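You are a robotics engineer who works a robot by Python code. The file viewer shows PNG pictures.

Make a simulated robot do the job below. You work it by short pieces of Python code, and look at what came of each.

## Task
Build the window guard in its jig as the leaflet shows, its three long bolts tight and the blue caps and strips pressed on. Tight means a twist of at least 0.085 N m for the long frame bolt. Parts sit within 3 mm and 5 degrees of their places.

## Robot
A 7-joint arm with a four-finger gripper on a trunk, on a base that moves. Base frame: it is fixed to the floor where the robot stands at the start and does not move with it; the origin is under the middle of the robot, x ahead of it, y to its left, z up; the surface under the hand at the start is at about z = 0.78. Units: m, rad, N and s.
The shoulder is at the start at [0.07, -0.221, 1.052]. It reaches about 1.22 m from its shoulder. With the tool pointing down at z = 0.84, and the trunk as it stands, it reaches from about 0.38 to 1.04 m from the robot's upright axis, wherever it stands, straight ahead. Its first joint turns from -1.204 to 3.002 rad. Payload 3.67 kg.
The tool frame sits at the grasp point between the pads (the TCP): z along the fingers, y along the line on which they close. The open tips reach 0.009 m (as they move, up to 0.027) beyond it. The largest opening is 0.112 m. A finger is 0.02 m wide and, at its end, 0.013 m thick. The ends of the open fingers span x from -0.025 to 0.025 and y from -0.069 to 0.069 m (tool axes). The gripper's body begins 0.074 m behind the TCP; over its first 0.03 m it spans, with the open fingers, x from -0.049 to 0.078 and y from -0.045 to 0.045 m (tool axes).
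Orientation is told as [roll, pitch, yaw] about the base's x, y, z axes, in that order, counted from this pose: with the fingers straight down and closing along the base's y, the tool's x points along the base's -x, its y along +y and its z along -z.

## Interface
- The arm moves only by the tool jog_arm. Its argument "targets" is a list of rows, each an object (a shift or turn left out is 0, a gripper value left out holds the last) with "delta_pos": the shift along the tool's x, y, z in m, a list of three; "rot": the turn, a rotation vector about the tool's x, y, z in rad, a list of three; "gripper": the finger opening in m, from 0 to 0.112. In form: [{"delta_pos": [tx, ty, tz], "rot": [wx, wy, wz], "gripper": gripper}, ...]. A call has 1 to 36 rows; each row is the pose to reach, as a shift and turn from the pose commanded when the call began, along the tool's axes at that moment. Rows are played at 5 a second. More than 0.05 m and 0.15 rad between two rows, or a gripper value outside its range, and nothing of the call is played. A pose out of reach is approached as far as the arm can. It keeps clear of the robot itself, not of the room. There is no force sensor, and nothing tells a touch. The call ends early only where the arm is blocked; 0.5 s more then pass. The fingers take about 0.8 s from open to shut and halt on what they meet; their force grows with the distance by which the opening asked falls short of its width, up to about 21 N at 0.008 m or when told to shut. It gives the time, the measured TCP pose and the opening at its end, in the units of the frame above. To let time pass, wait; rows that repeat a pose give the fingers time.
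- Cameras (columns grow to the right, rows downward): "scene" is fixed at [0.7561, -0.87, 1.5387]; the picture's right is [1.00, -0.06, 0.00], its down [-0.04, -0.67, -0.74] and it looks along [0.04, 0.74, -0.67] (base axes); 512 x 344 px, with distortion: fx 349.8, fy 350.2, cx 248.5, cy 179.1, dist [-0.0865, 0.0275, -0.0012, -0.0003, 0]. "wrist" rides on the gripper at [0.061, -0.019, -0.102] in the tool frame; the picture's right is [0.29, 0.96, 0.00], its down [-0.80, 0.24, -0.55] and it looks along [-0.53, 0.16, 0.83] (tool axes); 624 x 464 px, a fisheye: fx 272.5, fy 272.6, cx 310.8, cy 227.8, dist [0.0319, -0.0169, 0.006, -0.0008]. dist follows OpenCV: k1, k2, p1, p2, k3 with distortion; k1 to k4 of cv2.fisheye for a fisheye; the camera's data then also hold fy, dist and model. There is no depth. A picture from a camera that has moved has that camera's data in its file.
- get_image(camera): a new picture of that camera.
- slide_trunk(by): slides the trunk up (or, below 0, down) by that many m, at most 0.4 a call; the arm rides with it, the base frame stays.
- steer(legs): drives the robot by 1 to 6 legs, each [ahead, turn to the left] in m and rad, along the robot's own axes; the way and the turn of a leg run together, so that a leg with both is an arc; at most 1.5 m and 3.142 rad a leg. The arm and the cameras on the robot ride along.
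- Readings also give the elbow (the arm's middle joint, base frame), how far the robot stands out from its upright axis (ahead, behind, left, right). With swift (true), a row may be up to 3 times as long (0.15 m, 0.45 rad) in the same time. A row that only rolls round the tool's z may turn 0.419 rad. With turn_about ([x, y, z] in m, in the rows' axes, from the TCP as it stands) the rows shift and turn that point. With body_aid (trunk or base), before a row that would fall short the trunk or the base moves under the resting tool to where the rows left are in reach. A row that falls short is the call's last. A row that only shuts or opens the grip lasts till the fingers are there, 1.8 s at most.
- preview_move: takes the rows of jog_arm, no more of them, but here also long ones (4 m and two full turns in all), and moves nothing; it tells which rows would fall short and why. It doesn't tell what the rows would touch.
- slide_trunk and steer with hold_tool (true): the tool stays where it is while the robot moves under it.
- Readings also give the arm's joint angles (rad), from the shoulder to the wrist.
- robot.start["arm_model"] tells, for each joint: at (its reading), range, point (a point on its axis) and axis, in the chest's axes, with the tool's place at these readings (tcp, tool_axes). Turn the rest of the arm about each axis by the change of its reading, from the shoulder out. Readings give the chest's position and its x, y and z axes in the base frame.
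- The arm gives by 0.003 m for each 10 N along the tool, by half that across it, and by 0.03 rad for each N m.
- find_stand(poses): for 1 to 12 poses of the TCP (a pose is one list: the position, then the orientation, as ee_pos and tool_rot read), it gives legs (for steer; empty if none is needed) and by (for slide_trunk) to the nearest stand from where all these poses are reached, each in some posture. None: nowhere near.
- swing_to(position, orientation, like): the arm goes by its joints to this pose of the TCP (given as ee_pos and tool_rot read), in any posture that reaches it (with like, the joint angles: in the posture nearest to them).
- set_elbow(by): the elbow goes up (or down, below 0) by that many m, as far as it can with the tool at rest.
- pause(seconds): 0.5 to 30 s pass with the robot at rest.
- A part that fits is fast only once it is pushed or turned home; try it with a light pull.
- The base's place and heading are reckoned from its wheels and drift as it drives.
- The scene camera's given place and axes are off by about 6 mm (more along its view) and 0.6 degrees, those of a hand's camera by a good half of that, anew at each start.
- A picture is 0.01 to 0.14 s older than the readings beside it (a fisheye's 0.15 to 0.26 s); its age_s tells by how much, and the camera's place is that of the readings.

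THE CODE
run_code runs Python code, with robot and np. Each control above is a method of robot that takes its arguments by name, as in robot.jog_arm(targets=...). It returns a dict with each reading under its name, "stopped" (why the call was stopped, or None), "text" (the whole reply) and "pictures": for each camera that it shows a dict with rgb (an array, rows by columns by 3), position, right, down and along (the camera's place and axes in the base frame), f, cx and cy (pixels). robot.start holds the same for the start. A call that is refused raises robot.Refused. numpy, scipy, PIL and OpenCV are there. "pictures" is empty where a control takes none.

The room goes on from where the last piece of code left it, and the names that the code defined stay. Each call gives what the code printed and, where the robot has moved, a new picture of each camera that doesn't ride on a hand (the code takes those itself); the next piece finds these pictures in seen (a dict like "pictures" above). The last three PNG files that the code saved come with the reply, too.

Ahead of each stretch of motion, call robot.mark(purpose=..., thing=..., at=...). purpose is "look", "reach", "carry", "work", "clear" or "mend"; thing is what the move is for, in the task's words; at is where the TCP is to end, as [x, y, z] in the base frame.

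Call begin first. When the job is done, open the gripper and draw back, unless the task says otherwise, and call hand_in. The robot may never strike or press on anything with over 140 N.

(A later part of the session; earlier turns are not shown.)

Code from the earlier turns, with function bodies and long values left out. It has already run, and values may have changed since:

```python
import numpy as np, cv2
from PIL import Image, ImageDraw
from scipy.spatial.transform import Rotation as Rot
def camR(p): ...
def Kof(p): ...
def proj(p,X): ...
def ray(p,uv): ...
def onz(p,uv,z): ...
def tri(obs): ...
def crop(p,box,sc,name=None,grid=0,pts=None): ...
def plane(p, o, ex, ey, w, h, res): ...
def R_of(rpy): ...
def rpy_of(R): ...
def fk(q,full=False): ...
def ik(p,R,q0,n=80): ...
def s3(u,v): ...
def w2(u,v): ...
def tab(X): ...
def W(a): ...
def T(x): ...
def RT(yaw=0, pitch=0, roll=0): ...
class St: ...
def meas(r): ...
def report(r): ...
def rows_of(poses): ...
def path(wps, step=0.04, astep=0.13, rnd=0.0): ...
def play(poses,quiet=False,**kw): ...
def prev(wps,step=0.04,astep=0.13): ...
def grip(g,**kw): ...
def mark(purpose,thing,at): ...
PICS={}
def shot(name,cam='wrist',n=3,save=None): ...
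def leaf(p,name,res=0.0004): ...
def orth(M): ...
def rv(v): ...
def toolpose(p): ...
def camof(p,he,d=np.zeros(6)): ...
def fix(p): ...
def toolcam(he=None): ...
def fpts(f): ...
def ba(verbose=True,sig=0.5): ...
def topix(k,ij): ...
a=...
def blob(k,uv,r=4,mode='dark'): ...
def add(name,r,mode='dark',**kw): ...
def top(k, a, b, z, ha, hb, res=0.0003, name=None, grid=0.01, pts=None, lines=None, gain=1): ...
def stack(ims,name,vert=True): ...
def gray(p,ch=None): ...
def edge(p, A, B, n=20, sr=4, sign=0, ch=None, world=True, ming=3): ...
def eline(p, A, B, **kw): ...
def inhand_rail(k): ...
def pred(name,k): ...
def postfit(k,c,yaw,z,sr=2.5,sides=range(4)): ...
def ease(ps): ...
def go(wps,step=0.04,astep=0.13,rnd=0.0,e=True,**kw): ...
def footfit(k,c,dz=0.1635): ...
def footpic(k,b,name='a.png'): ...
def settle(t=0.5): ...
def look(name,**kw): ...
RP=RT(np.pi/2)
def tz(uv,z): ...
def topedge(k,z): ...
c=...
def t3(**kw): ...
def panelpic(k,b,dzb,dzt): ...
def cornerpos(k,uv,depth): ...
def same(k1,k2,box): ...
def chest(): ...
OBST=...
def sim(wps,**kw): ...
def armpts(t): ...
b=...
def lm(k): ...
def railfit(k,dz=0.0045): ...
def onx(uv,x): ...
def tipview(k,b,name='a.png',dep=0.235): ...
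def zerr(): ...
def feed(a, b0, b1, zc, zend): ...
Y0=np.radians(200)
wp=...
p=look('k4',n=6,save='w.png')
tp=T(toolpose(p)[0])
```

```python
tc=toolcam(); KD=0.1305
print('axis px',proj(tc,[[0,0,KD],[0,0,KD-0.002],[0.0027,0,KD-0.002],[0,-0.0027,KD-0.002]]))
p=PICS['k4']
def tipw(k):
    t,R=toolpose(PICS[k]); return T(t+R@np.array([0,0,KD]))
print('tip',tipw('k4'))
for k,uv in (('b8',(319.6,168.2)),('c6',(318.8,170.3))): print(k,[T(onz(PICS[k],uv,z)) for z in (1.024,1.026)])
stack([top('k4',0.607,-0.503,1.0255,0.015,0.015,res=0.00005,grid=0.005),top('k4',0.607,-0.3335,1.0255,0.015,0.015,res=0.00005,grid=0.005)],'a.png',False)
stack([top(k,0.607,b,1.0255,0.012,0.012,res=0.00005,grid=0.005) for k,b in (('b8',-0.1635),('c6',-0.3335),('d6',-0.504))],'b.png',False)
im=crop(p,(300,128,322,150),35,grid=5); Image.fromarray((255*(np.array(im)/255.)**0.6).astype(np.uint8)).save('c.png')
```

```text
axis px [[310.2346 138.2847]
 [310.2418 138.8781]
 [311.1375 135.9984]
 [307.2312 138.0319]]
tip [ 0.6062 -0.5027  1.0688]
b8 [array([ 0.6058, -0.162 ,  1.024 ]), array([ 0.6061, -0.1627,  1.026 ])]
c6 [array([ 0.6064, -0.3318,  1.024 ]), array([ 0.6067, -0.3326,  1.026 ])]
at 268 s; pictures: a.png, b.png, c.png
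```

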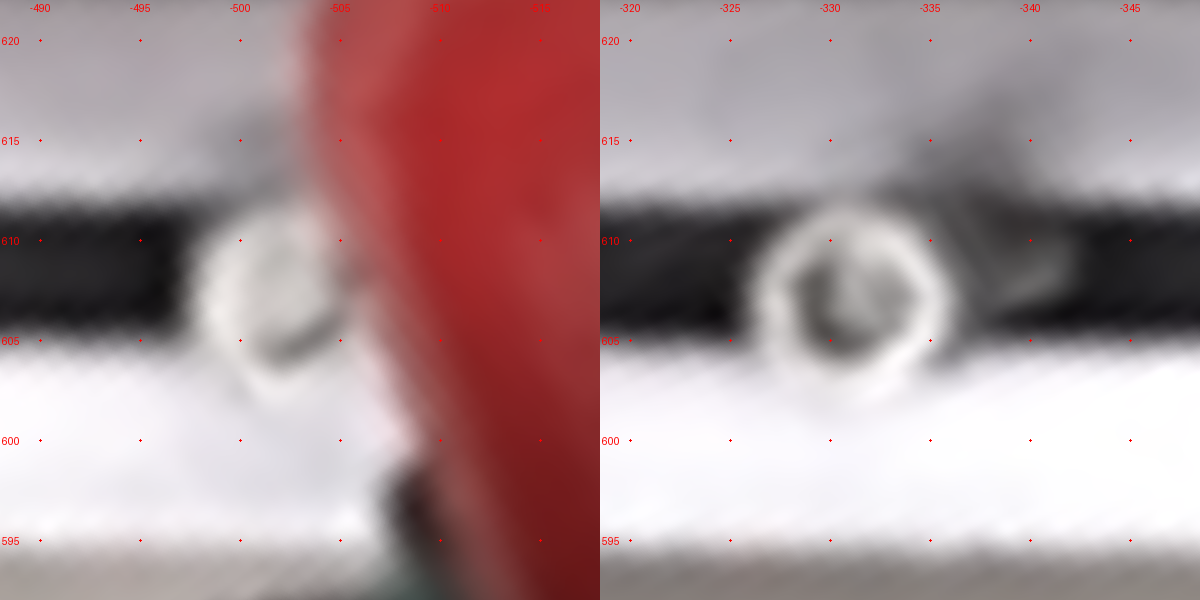

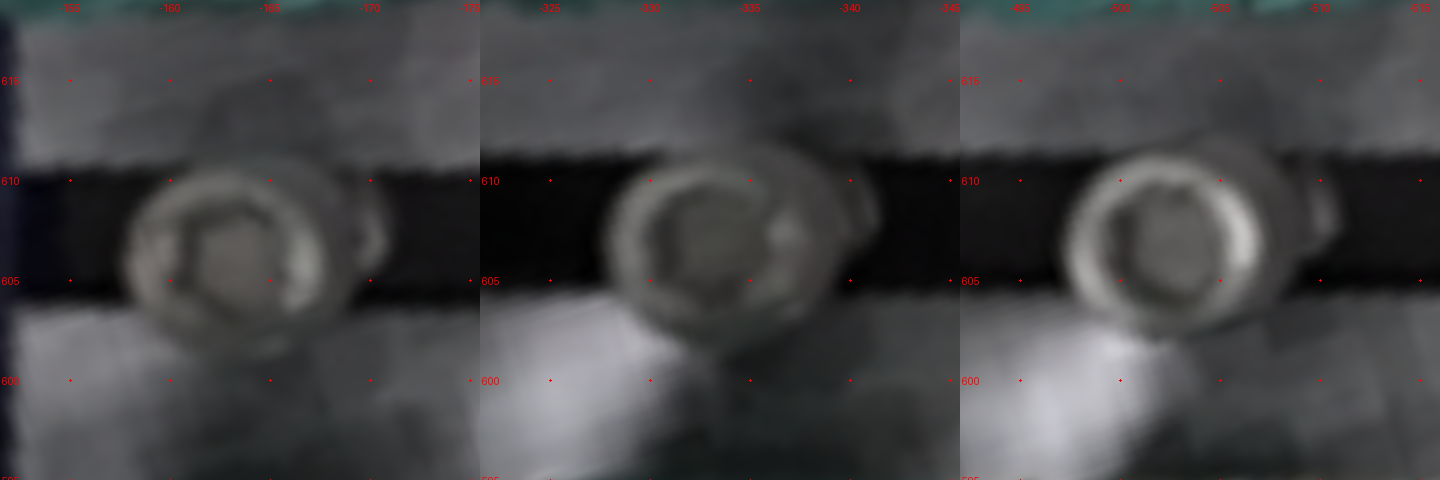

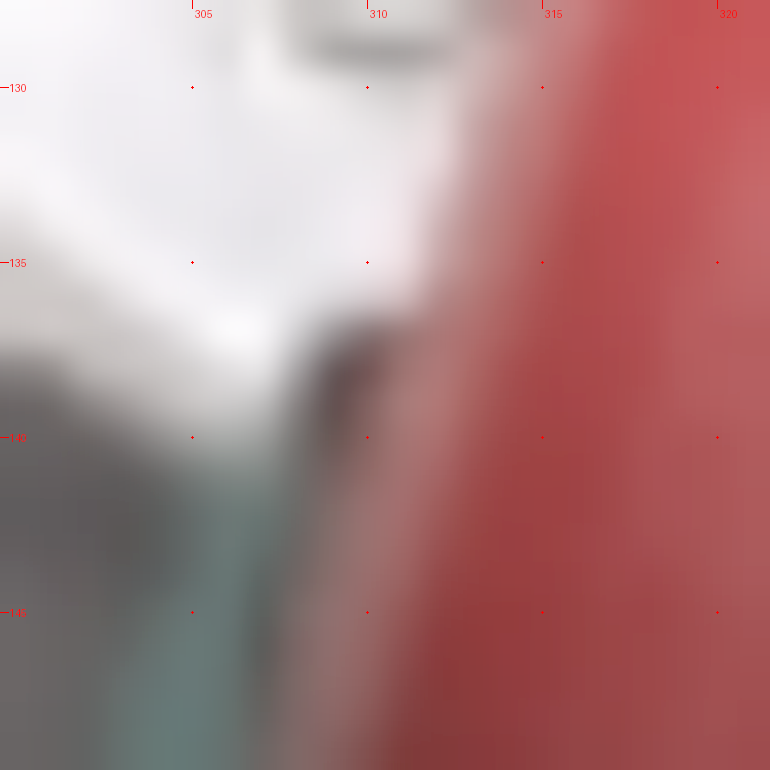

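```python
import inspect
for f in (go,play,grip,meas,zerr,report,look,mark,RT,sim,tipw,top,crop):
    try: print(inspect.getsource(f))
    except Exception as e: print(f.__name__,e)
print(T(St.p) if False else St.p, St.g)
print({k:v for k,v in St.last.items() if k not in('pictures',)})
```

```text
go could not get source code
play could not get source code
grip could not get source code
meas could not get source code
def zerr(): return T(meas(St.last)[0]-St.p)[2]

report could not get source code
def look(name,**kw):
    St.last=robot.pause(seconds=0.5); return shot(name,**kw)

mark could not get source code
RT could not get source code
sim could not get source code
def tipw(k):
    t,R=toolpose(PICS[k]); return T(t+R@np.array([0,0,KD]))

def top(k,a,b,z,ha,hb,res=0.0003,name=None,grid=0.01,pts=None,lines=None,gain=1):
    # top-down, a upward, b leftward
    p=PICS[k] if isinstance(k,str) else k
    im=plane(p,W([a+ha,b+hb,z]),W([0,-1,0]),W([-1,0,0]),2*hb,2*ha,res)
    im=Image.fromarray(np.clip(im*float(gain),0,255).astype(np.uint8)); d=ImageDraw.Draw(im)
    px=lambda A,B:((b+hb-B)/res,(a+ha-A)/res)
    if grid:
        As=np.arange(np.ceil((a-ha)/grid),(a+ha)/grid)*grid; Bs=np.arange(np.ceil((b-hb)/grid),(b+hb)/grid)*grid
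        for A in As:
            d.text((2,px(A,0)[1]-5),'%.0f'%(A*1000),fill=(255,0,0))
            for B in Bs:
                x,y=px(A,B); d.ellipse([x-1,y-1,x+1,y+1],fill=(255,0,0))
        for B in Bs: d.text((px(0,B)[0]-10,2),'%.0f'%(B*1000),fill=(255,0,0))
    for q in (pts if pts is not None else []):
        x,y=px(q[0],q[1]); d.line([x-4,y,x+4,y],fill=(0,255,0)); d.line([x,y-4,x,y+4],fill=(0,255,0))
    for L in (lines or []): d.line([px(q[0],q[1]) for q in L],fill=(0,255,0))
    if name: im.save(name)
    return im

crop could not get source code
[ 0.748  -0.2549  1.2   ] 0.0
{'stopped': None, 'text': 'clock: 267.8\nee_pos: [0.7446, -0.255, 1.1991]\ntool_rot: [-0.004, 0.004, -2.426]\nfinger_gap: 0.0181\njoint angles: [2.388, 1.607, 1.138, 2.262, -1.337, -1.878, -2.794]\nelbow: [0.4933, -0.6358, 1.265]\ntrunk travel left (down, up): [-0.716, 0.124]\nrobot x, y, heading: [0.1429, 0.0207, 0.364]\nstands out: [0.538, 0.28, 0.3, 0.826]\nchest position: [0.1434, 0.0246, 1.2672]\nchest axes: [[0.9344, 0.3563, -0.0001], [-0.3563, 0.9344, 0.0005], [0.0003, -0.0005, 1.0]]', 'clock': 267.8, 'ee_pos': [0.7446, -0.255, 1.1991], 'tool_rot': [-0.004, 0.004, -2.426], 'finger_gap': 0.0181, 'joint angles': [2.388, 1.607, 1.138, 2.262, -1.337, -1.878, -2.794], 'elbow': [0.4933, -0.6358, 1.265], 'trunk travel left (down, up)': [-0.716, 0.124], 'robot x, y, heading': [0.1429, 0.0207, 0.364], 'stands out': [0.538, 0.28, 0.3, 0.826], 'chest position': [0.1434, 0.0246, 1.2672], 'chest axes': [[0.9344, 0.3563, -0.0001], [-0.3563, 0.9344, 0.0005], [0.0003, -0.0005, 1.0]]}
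at 268 s; pictures: none, as the robot has not moved
```

```python
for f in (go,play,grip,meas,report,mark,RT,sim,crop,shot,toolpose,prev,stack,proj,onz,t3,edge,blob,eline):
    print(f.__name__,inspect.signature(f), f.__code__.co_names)
import dis
dis.dis(play)
print(OBST)
p=shot('k5',n=3,save=False) if 'save' in inspect.signature(shot).parameters else shot('k5')
Image.fromarray(np.clip(PICS['k5']['rgb'],0,255).astype(np.uint8)).resize((1248,928),Image.LANCZOS).save('k5b.png')
```

```text
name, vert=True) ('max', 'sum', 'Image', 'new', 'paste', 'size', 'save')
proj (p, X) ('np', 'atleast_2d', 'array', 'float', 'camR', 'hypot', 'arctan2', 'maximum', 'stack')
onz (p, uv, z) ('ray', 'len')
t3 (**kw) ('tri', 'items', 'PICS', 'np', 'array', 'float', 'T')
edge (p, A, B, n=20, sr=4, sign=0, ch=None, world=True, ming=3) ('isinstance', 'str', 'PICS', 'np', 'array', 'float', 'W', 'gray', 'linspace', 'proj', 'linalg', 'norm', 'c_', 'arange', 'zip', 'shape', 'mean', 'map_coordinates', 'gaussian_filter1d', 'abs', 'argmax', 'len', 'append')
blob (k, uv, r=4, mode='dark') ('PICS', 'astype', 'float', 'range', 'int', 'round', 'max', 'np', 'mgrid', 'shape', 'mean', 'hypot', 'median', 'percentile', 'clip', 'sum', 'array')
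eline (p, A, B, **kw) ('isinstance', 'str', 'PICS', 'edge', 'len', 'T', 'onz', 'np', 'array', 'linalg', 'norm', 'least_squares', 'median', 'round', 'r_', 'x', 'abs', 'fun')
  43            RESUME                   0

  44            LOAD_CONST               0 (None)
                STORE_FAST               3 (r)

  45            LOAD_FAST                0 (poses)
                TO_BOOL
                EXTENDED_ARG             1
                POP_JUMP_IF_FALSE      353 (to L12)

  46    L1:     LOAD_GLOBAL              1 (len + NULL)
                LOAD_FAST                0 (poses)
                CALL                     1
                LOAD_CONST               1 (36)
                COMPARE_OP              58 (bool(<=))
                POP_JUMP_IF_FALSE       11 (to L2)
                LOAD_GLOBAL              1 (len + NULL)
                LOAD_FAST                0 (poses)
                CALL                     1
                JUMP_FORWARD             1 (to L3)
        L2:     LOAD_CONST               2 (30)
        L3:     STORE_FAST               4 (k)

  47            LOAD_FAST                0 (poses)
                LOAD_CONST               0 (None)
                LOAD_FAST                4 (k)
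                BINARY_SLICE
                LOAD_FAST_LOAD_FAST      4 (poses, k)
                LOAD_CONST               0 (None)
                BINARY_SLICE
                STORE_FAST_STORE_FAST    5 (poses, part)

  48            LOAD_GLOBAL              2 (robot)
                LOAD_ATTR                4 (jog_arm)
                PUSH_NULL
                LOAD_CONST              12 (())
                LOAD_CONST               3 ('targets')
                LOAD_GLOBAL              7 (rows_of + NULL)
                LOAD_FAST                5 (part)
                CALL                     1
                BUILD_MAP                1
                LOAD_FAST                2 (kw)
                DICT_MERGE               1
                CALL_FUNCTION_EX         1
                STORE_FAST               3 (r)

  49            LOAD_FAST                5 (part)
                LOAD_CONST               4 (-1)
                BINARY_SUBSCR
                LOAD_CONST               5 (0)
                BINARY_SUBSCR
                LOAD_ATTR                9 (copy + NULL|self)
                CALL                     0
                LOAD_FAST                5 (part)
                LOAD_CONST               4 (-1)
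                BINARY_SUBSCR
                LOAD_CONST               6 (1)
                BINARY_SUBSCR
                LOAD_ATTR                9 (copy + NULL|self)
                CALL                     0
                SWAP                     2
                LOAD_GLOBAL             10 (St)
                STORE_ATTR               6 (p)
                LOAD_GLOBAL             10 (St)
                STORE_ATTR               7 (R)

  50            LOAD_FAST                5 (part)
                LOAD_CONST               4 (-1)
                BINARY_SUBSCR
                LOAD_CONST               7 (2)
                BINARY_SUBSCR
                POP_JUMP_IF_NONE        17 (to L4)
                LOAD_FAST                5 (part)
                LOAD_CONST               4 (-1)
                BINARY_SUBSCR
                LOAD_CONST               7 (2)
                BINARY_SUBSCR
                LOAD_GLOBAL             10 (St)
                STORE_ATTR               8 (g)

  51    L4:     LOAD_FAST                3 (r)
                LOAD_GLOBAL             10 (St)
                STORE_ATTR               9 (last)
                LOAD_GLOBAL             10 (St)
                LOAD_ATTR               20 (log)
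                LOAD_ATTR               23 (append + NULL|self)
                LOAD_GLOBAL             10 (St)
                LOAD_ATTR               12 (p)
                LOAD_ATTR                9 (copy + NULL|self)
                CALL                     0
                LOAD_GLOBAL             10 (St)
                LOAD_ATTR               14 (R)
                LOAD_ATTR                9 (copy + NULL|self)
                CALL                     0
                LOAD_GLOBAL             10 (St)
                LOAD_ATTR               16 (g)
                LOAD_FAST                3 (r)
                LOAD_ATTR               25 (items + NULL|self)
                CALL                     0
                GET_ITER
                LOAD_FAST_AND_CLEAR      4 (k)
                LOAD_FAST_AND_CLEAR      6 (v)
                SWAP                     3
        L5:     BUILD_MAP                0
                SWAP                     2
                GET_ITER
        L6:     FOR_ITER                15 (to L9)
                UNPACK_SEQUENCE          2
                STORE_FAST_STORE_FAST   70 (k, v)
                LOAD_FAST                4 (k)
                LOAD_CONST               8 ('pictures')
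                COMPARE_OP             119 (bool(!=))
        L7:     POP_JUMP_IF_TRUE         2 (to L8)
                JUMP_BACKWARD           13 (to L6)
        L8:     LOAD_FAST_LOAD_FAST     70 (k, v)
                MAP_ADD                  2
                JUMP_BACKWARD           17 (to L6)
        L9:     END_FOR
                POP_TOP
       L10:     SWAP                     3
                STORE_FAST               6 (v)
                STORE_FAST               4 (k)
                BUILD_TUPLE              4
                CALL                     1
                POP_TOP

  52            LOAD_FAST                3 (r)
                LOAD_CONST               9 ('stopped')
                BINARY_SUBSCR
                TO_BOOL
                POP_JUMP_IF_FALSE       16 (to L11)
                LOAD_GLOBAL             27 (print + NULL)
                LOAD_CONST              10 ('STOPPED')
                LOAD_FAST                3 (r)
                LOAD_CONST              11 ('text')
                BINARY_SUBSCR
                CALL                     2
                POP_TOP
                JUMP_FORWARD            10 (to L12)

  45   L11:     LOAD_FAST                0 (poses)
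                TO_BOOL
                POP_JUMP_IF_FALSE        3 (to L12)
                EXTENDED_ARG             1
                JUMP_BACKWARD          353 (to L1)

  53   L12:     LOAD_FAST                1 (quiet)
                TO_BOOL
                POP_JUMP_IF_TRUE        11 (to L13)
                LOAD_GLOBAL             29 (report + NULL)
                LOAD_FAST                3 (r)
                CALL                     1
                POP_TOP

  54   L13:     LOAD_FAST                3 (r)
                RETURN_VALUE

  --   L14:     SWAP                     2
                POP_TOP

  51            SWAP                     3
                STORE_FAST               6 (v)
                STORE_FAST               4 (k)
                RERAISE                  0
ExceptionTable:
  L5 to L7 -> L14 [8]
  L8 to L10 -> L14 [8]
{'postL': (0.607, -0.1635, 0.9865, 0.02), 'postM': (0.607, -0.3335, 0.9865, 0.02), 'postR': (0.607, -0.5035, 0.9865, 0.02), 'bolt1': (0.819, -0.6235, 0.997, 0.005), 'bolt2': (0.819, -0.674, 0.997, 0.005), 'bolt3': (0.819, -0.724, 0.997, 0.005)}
at 268 s; pictures: k5b.png
```

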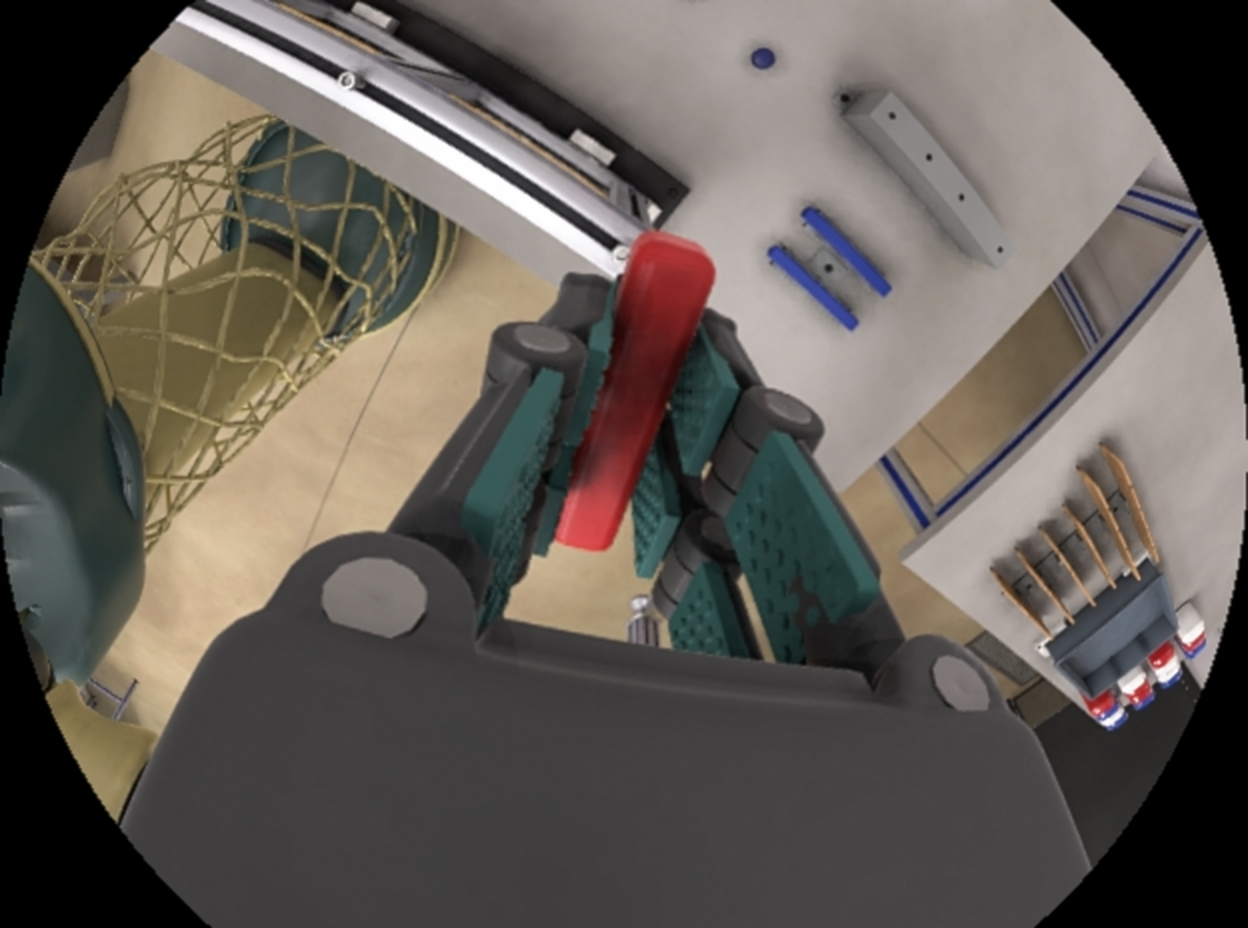

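```python
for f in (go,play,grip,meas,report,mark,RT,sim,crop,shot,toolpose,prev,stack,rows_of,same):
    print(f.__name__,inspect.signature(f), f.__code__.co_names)
print(KD, T(St.p), tipw('k5'))
report(St.last)
crop('k5',(280,100,340,160),14,'c1.png')
```

```text
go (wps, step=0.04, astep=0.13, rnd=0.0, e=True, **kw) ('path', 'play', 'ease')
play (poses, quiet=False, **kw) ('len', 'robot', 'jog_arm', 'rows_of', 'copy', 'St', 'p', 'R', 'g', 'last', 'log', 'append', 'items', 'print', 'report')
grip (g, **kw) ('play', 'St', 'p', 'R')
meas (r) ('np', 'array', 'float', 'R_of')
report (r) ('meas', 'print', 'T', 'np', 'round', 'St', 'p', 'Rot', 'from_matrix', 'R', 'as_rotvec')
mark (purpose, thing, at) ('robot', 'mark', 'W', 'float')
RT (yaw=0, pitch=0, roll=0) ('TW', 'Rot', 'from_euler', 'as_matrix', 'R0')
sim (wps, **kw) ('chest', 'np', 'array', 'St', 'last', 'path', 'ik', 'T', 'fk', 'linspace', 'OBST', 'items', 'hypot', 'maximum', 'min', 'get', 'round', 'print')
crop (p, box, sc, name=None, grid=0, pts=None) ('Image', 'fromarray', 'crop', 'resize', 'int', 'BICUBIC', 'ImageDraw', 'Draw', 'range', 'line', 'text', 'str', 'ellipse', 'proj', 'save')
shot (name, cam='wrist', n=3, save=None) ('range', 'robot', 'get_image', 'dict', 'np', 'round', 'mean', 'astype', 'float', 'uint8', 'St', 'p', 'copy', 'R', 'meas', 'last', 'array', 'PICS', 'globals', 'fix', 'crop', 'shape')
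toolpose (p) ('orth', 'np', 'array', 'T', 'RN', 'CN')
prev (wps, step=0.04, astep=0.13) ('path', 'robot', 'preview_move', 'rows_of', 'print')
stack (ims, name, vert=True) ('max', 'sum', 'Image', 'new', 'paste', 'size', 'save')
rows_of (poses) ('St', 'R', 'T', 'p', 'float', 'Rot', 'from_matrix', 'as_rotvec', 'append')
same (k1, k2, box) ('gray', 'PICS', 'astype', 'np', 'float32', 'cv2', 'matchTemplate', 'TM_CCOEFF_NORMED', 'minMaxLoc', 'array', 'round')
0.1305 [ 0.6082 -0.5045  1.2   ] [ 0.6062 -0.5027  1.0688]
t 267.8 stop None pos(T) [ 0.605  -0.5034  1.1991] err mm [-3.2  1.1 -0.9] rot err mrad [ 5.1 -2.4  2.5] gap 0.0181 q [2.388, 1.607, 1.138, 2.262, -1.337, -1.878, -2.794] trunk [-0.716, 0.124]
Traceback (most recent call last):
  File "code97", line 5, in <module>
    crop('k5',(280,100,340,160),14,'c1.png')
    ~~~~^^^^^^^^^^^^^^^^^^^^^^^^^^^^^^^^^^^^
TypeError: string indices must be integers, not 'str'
at 268 s; pictures: none, as the robot has not moved
```

```python
mark('work','right long bolt',[0.609,-0.504,1.153])
r=go([([0.6090,-0.5040,1.160],Y0,0.0)],step=0.02)
look('k6',n=3)
print(tipw('k6')); report(St.last)
shot('s6','scene',4)
c=proj(PICS['s6'],W([0.607,-0.503,1.025]))[0]; print(c)
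a=crop(PICS['k6'],(280,100,340,160),12)
b=crop(PICS['s6'],(int(c[0])-20,int(c[1])-25,int(c[0])+20,int(c[1])+15),18)
stack([a,b],'c1.png',vert=False)
```

```text
Traceback (most recent call last):
  File "code98", line 2, in <module>
    r=go([([0.6090,-0.5040,1.160],Y0,0.0)],step=0.02)
ValueError: matmul: Input operand 1 does not have enough dimensions (has 0, gufunc core with signature (n?,k),(k,m?)->(n?,m?) requires 1)
at 268 s; pictures: none, as the robot has not moved
```

```python
print(Y0)
r=go([([0.6090,-0.5040,1.160],RT(Y0),0.0)],step=0.02)
look('k6',n=3)
print(tipw('k6')); report(St.last)
shot('s6','scene',4)
c=proj(PICS['s6'],W([0.607,-0.503,1.025]))[0]; print(c)
a=crop(PICS['k6'],(280,100,340,160),12)
b=crop(PICS['s6'],(int(c[0])-20,int(c[1])-25,int(c[0])+20,int(c[1])+15),18)
stack([a,b],'c1.png',vert=False)
```

```text
3.490658503988659
t 269.0 stop None pos(T) [ 0.607  -0.5039  1.1606] err mm [-2.   0.1  0.6] rot err mrad [ 5.1 -2.4  2.5] gap 0.0181 q [2.306, 1.634, 1.127, 2.285, -1.407, -1.815, -2.81] trunk [-0.716, 0.124]
[ 0.6078 -0.5036  1.0301]
t 269.5 stop None pos(T) [ 0.6071 -0.5039  1.1607] err mm [-1.9  0.1  0.7] rot err mrad [ 5.1 -2.4  2.5] gap 0.0181 q [2.306, 1.634, 1.127, 2.285, -1.405, -1.817, -2.81] trunk [-0.716, 0.124]
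[230.2455 165.1148]
at 269 s; pictures: scene, c1.png
```

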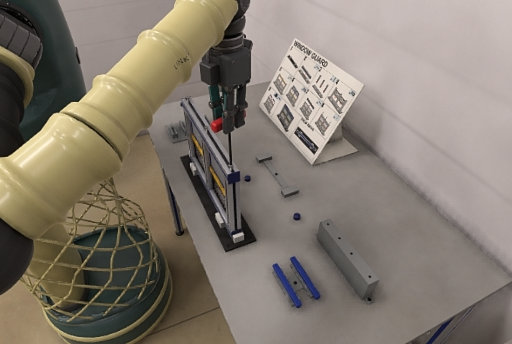

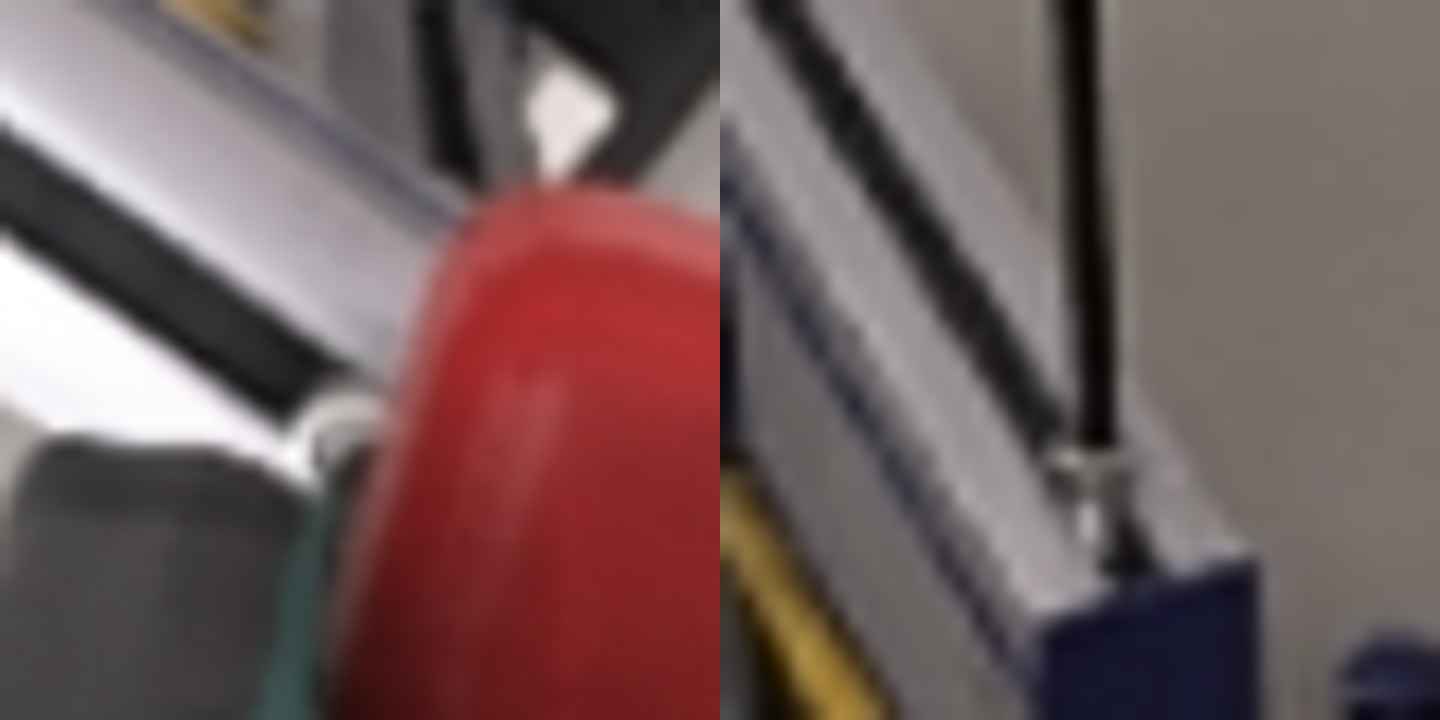

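```python
P=np.array([0.6082,-0.5026,1.152])
r=play([[W([0.6082,-0.5026,1.159]),RT(Y0),0.0],[W([0.6082,-0.5026,1.156]),RT(Y0),0.0],[W([0.6082,-0.5026,1.153]),RT(Y0),0.0],[W([0.6082,-0.5026,1.151]),RT(Y0),0.0]])
def view(n,bb):
    shot('k'+n,n=3); shot('s'+n,'scene',4)
    c=proj(PICS['s'+n],W([0.607,bb,1.025]))[0]
    a=crop(PICS['k'+n],(280,100,340,160),12)
    b=crop(PICS['s'+n],(int(c[0])-20,int(c[1])-25,int(c[0])+20,int(c[1])+15),18)
    stack([a,b],'c1.png',vert=False)
    print('tip',tipw('k'+n))
St.last=robot.pause(seconds=0.5); report(St.last)
view('7',-0.503)
```

```text
t 270.5 stop None pos(T) [ 0.6056 -0.5023  1.1544] err mm [-2.6  0.3  3.4] rot err mrad [ 1.5 -6.9  2.5] gap 0.0181 q [2.302, 1.641, 1.122, 2.293, -1.419, -1.806, -2.81] trunk [-0.716, 0.124]
t 271.1 stop None pos(T) [ 0.6056 -0.5023  1.1543] err mm [-2.6  0.3  3.3] rot err mrad [ 3.3 -6.2  2.5] gap 0.0181 q [2.302, 1.641, 1.122, 2.293, -1.417, -1.806, -2.81] trunk [-0.716, 0.124]
tip [ 0.6072 -0.5025  1.0243]
at 271 s; pictures: scene, c1.png
```

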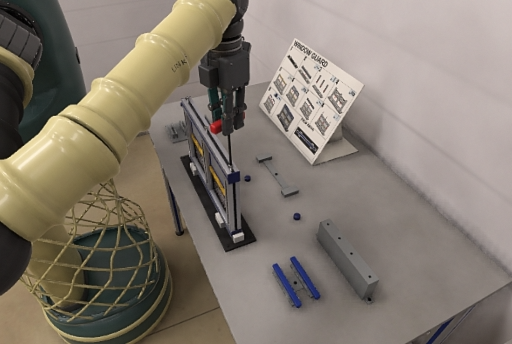

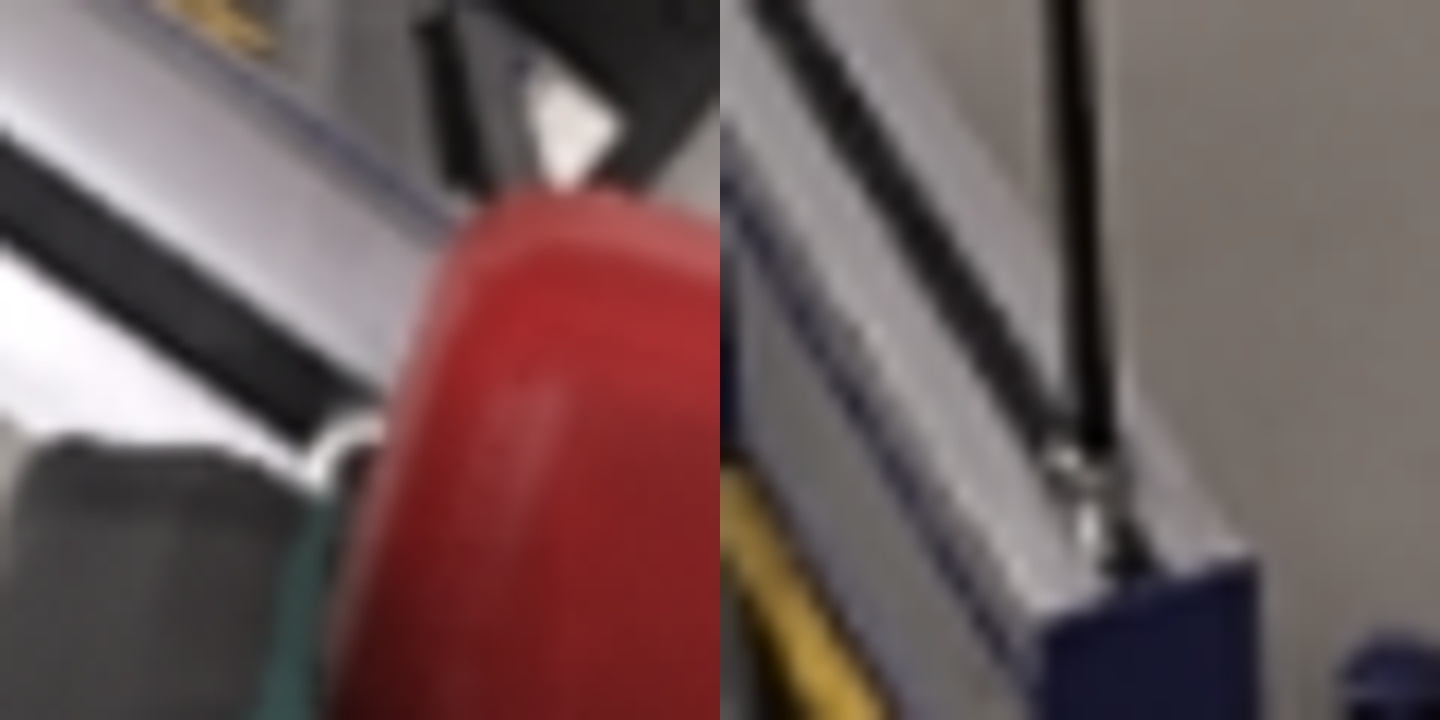

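```python
class K: pass
K.yaw=Y0; K.p=np.array([0.6082,-0.5026,1.151]); K.log=[]
def q7err():
    p,R=meas(St.last); return Rot.from_matrix(St.R.T@R).as_rotvec()[2]
def turn(d,step=0.4,p=None,quiet=False):
    # d>0 clockwise
    n=int(np.ceil(abs(d)/step)); p1=K.p if p is None else np.array(p,float)
    rows=[[W(K.p+(p1-K.p)*(i+1)/n),RT(K.yaw-d*(i+1)/n),0.0] for i in range(n)]
    r=play(rows,quiet=quiet); K.yaw-=d; K.p=p1
    K.log.append((K.yaw,K.p.copy(),T(meas(r)[0]),q7err(),r['joint angles'][6],r['finger_gap']))
    print('yaw %.0f  twist err mrad %.1f'%(np.degrees(K.yaw),q7err()*1000))
    return r
r=turn(1.1,step=0.19)
view('8',-0.503)
```

```text
t 272.7 stop None pos(T) [ 0.6056 -0.5021  1.1541] err mm [-2.6  0.5  3.1] rot err mrad [-1.9 -5.   1.3] gap 0.0181 q [2.306, 1.639, 1.119, 2.295, -1.421, -1.808, -1.707] trunk [-0.716, 0.124]
yaw 137  twist err mrad -1.3
tip [ 0.6066 -0.5029  1.0241]
at 273 s; pictures: scene, c1.png
```

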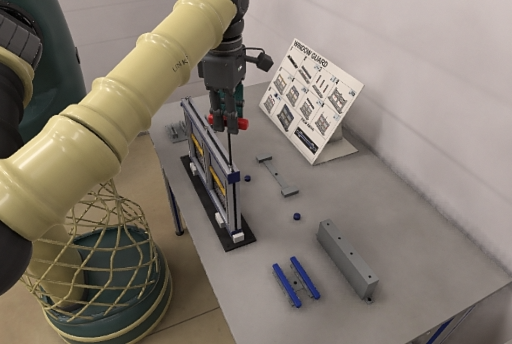

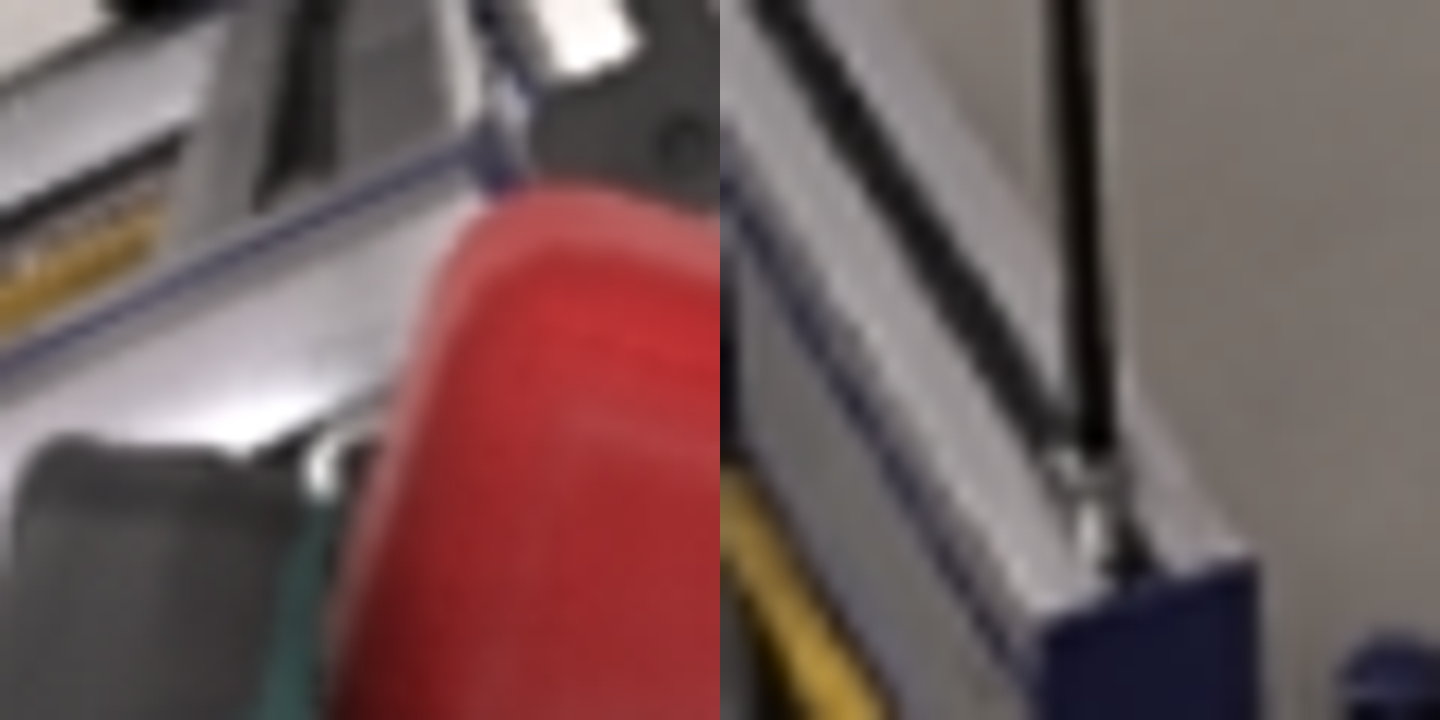

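```python
r=turn(2.1,step=0.35)
print(T(meas(r)[0]))
if abs(q7err())<0.008:
    r=turn(2.1,step=0.35)
St.last=robot.pause(seconds=0.5); report(St.last)
view('9',-0.503)
```

```text
t 274.4 stop None pos(T) [ 0.6071 -0.5024  1.153 ] err mm [-1.1  0.2  2. ] rot err mrad [ 1.2 -3.8  3.3] gap 0.0181 q [2.311, 1.637, 1.112, 2.292, -1.419, -1.806, 0.389] trunk [-0.716, 0.124]
yaw 17  twist err mrad -3.3
[ 0.6071 -0.5024  1.153 ]
t 276.2 stop None pos(T) [ 0.608  -0.5034  1.1524] err mm [-0.2 -0.8  1.4] rot err mrad [-6.8  1.6  4.3] gap 0.0181 q [2.314, 1.634, 1.107, 2.293, -1.421, -1.812, 2.494] trunk [-0.716, 0.124]
yaw -104  twist err mrad -4.3
t 276.7 stop None pos(T) [ 0.608  -0.5034  1.1524] err mm [-0.2 -0.8  1.4] rot err mrad [-5.8  1.4  4.3] gap 0.0181 q [2.314, 1.634, 1.107, 2.293, -1.421, -1.81, 2.494] trunk [-0.716, 0.124]
tip [ 0.6082 -0.5032  1.023 ]
at 277 s; pictures: scene, c1.png
```

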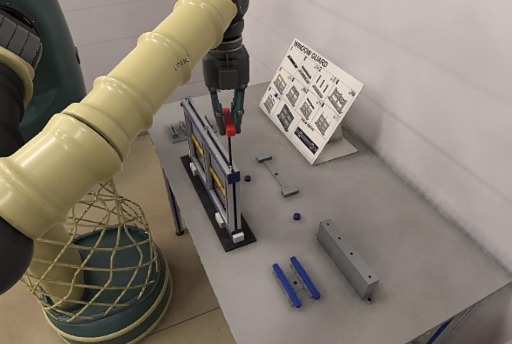

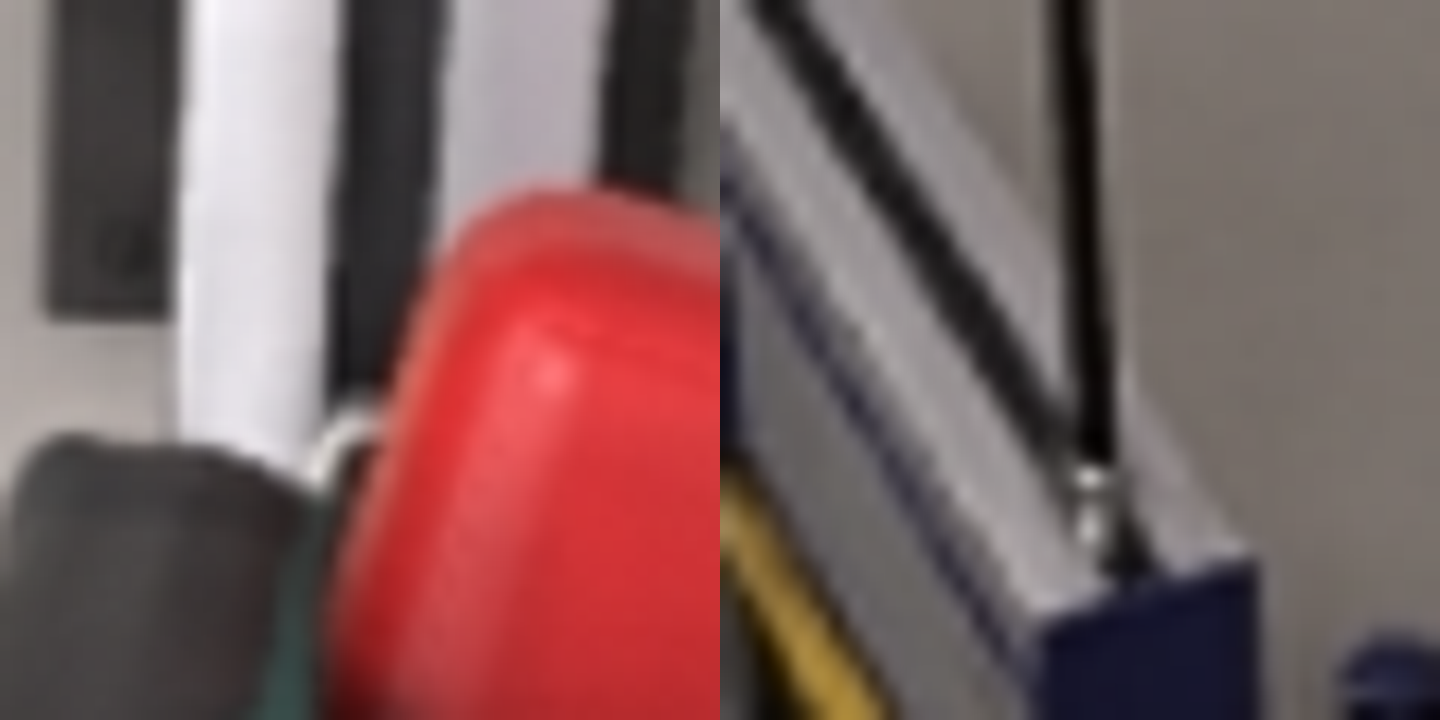

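```python
c=proj(PICS['s7'],W([0.607,-0.503,1.025]))[0]
ims=[crop(PICS[k],(int(c[0])-10,int(c[1])-12,int(c[0])+10,int(c[1])+12),18) for k in ('s6','s7','s8','s9')]
stack(ims,'c1.png',vert=False)
print(proj(PICS['s7'],W([0.607,-0.503,1.025])),proj(PICS['s7'],W([0.607,-0.503,1.020])))
def hpos(k):
    im=PICS[k]['rgb'].astype(float); red=(im[...,0]-0.5*(im[...,1]+im[...,2]))/(im.sum(2)/3+20)
    out=[]
    for rows,x0,x1 in (((150,170),295,365),((240,262),268,330)):
        L=[];R=[]
        for y in range(*rows):
            v=red[y,x0:x1]; m=np.where(v>0.35)[0]
            if len(m)<5: continue
            i,j=m[0],m[-1]
            L.append(x0+i-(v[i]-0.35)/(v[i]-v[i-1])); R.append(x0+j+(v[j]-0.35)/(v[j]-v[min(j+1,len(v)-1)]+1e-9))
        out+= [np.mean(L),np.mean(R)]
    v=red[105:130,322:340]; 
    out.append(np.mean([105+np.where(v[:,i]>0.35)[0][0] for i in range(v.shape[1])]))
    v=red[260:285,285:300]; 
    out.append(np.mean([260+np.where(v[:,i]>0.35)[0][-1] for i in range(v.shape[1])]))
    return np.round(out,2)
for k in ('k5','k6','k7','k8','k9'): print(k,hpos(k),tipw(k))
```

```text
[[230.2455 165.1148]] [[230.3271 166.8005]]
k5 [307.24 349.91 281.39 314.46 116.22 274.73] [ 0.6062 -0.5027  1.0688]
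k6 [307.24 349.93 281.43 314.45 116.   274.6 ] [ 0.6078 -0.5036  1.0301]
k7 [307.29 350.22 281.56 314.58 116.11 275.13] [ 0.6072 -0.5025  1.0243]
k8 [307.14 351.14 281.89 315.59 115.94 276.4 ] [ 0.6066 -0.5029  1.0241]
k9 [306.41 350.25 281.73 313.7  116.   274.93] [ 0.6082 -0.5032  1.023 ]
at 277 s; pictures: c1.png
```

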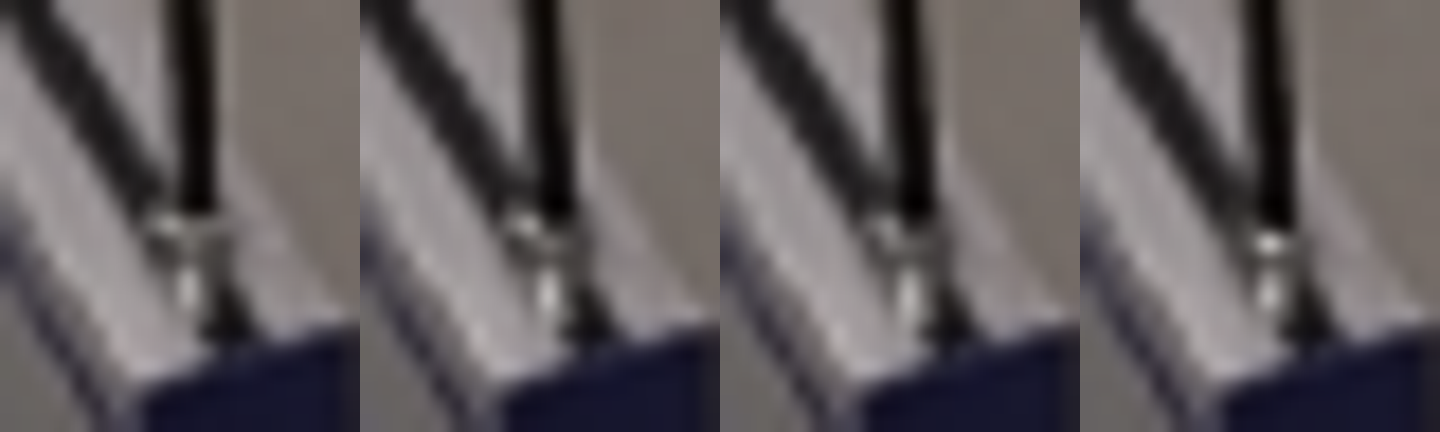

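```python
def tipm():
    p,R=meas(St.last); return T(p+R@np.array([0,0,KD]))
def rewind(zup,back=np.radians(300)):
    p=K.p.copy(); p[2]=zup
    rows=[[W((K.p+p)/2),RT(K.yaw),0.0],[W(p),RT(K.yaw),0.0],[W(p),RT(K.yaw),0.0]]
    n=int(np.ceil(back/0.41))
    rows+=[[W(p),RT(K.yaw+back*(i+1)/n),0.0] for i in range(n)]
    play(rows); K.yaw+=back; K.p=p
    print('tip',tipm())
def enter(sock,zdown,gain=1.0):
    e=np.array(sock)-tipm()[:2]; print('corr mm',e*1000)
    p=K.p.copy(); p[:2]+=np.clip(e*gain,-0.003,0.003)
    q=p.copy(); q[2]=zdown
    rows=[[W(p),RT(K.yaw),0.0],[W((p+q)/2),RT(K.yaw),0.0],[W(q),RT(K.yaw),0.0]]
    play(rows); K.p=q; print('tip',tipm())
SR=(0.6071,-0.5025)
rewind(1.158)
enter(SR,1.1495)
view('10',-0.503)
```

```text
t 280.5 stop None pos(T) [ 0.6063 -0.5046  1.1578] err mm [-1.9 -2.  -0.2] rot err mrad [ 2.9  0.8 -1.5] gap 0.0181 q [2.393, 1.637, 1.042, 2.288, -1.412, -1.82, -2.74] trunk [-0.716, 0.124]
tip [ 0.6062 -0.5042  1.0273]
corr mm [0.9334 1.7291]
t 281.3 stop None pos(T) [ 0.6066 -0.5024  1.1541] err mm [-2.5 -1.5  4.6] rot err mrad [-1.1 -3.4 -5.5] gap 0.0181 q [2.386, 1.635, 1.035, 2.293, -1.422, -1.812, -2.731] trunk [-0.718, 0.122]
tip [ 0.607  -0.5025  1.0236]
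tip [ 0.6077 -0.502   1.0237]
at 281 s; pictures: scene, c1.png
```

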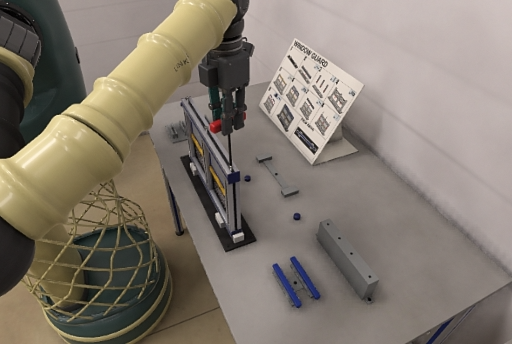

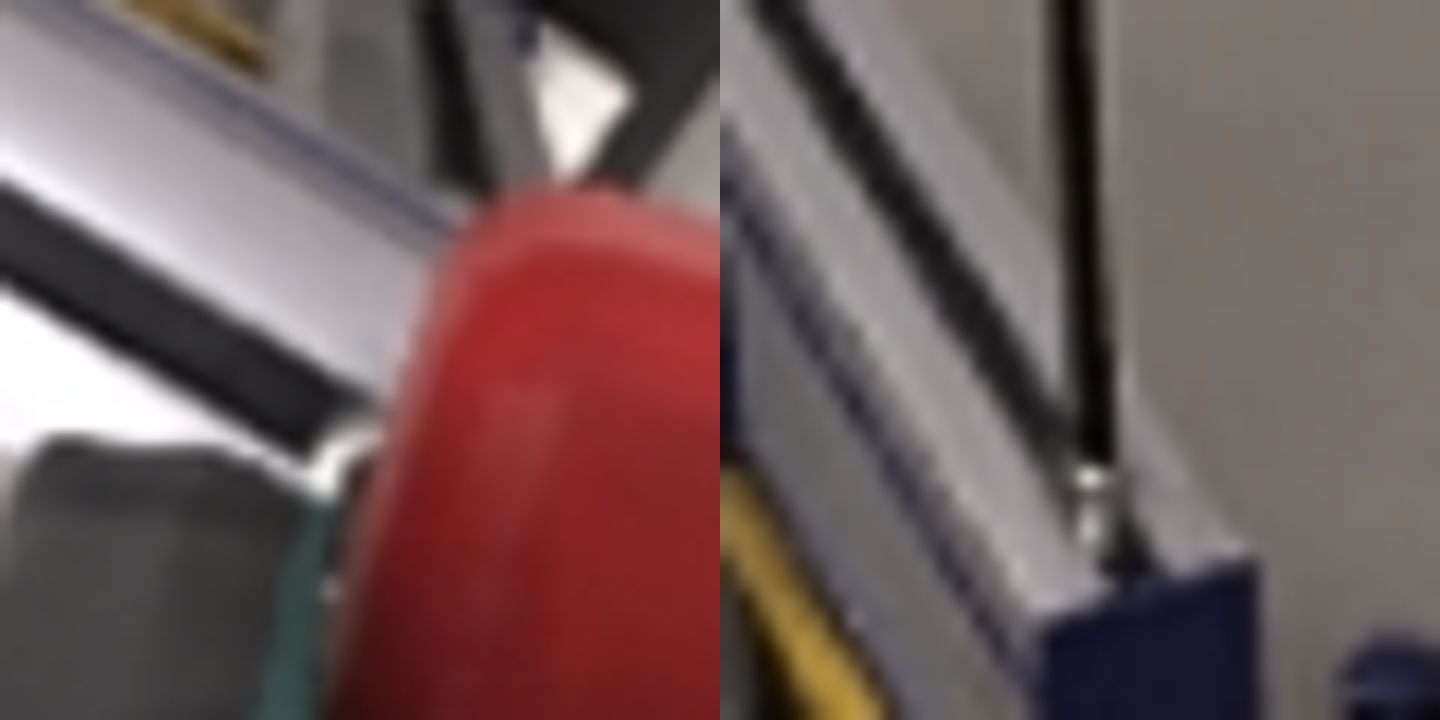

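```python
def stage(d,step=0.35,p=None):
    r=turn(d,step=step,p=p,quiet=True)
    t=tipm(); print('   tip',t,'zerr %.1f'%(zerr()*1000),'gap',r['finger_gap'],'q7',r['joint angles'][6],'trunk',r['trunk travel left (down, up)'])
    return r
stage(0.5,0.25); stage(0.7); 
shot('k11',n=2); print(hpos('k11'))
if abs(q7err())<0.010: stage(1.3)
view('12',-0.503); print(hpos('k12'))
```

```text
yaw 168  twist err mrad -5.5
   tip [ 0.6072 -0.5027  1.0235] zerr 4.5 gap 0.0181 q7 -2.244 trunk [-0.718, 0.122]
yaw 128  twist err mrad -0.3
   tip [ 0.6073 -0.5008  1.0235] zerr 4.5 gap 0.0181 q7 -1.532 trunk [-0.718, 0.122]
[307.08 351.33 281.82 315.71 116.28 276.87]
yaw 53  twist err mrad -3.4
   tip [ 0.6086 -0.5017  1.0223] zerr 3.3 gap 0.0181 q7 -0.241 trunk [-0.718, 0.122]
tip [ 0.6088 -0.5007  1.0224]
[307.29 352.54 282.73 313.85 116.83 275.  ]
at 284 s; pictures: scene, c1.png
```

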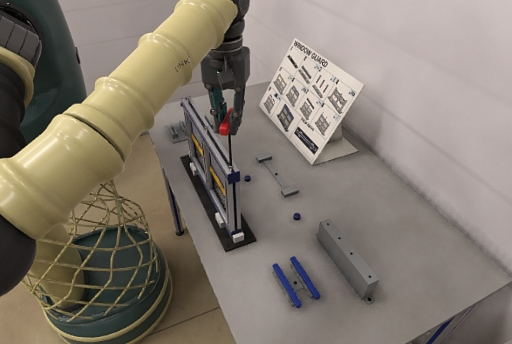

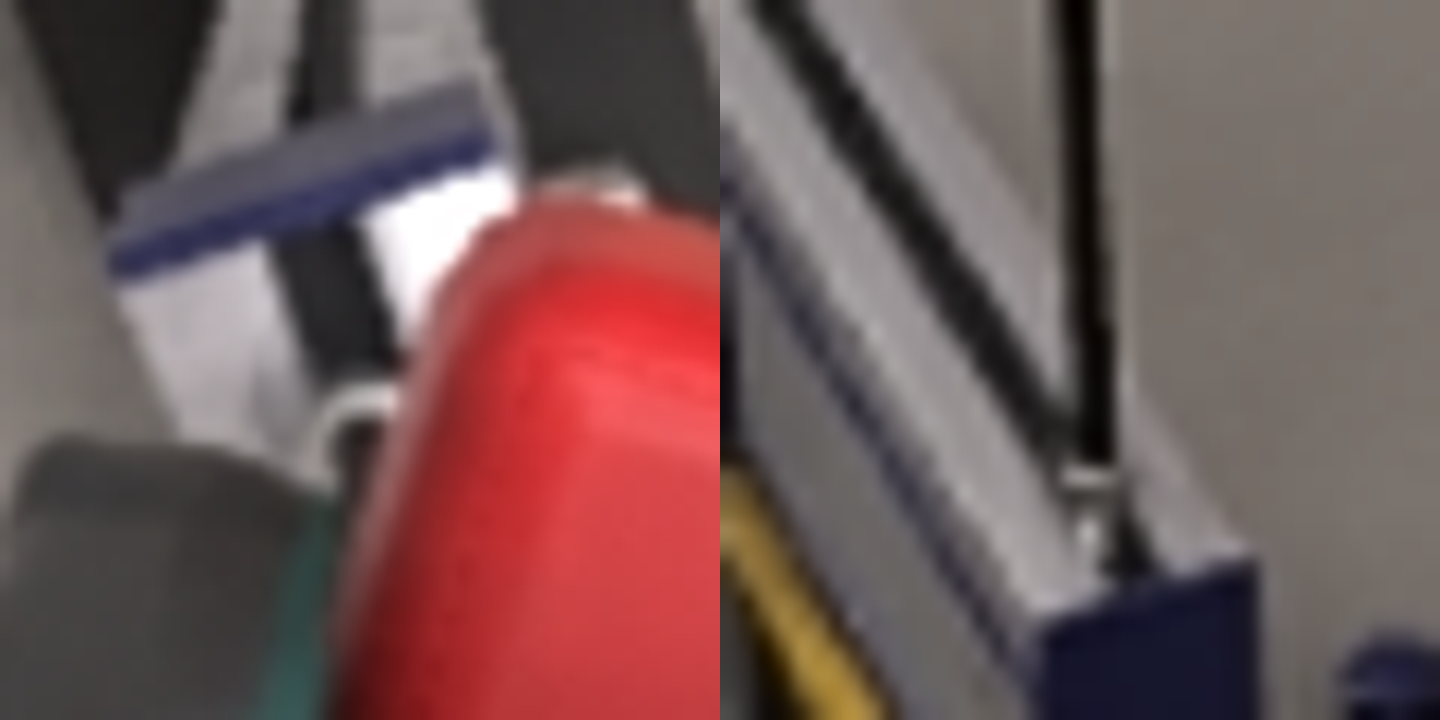

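```python
stage(0.65)
if abs(q7err())<0.010: stage(1.05)
if abs(q7err())<0.010: stage(1.05)
view('13',-0.503); print(hpos('k13'))
shot('s13','scene',12)
c=proj(PICS['s7'],W([0.607,-0.503,1.025]))[0]
ims=[crop(PICS[k],(int(c[0])-7,int(c[1])-8,int(c[0])+8,int(c[1])+10),16) for k in ('s6','s7','s8','s9','s12','s13')]
stack(ims,'c2.png',vert=False)
```

```text
yaw 16  twist err mrad -1.3
   tip [ 0.6089 -0.5017  1.0221] zerr 3.1 gap 0.0181 q7 0.412 trunk [-0.718, 0.122]
yaw -44  twist err mrad -0.4
   tip [ 0.6079 -0.5026  1.0207] zerr 1.7 gap 0.0181 q7 1.461 trunk [-0.718, 0.122]
yaw -104  twist err mrad -3.4
   tip [ 0.6072 -0.502   1.0203] zerr 1.3 gap 0.0181 q7 2.508 trunk [-0.718, 0.122]
tip [ 0.6084 -0.502   1.0209]
[306.48 351.19 281.89 314.43 116.28 276.2 ]
at 287 s; pictures: scene, c1.png, c2.png
```

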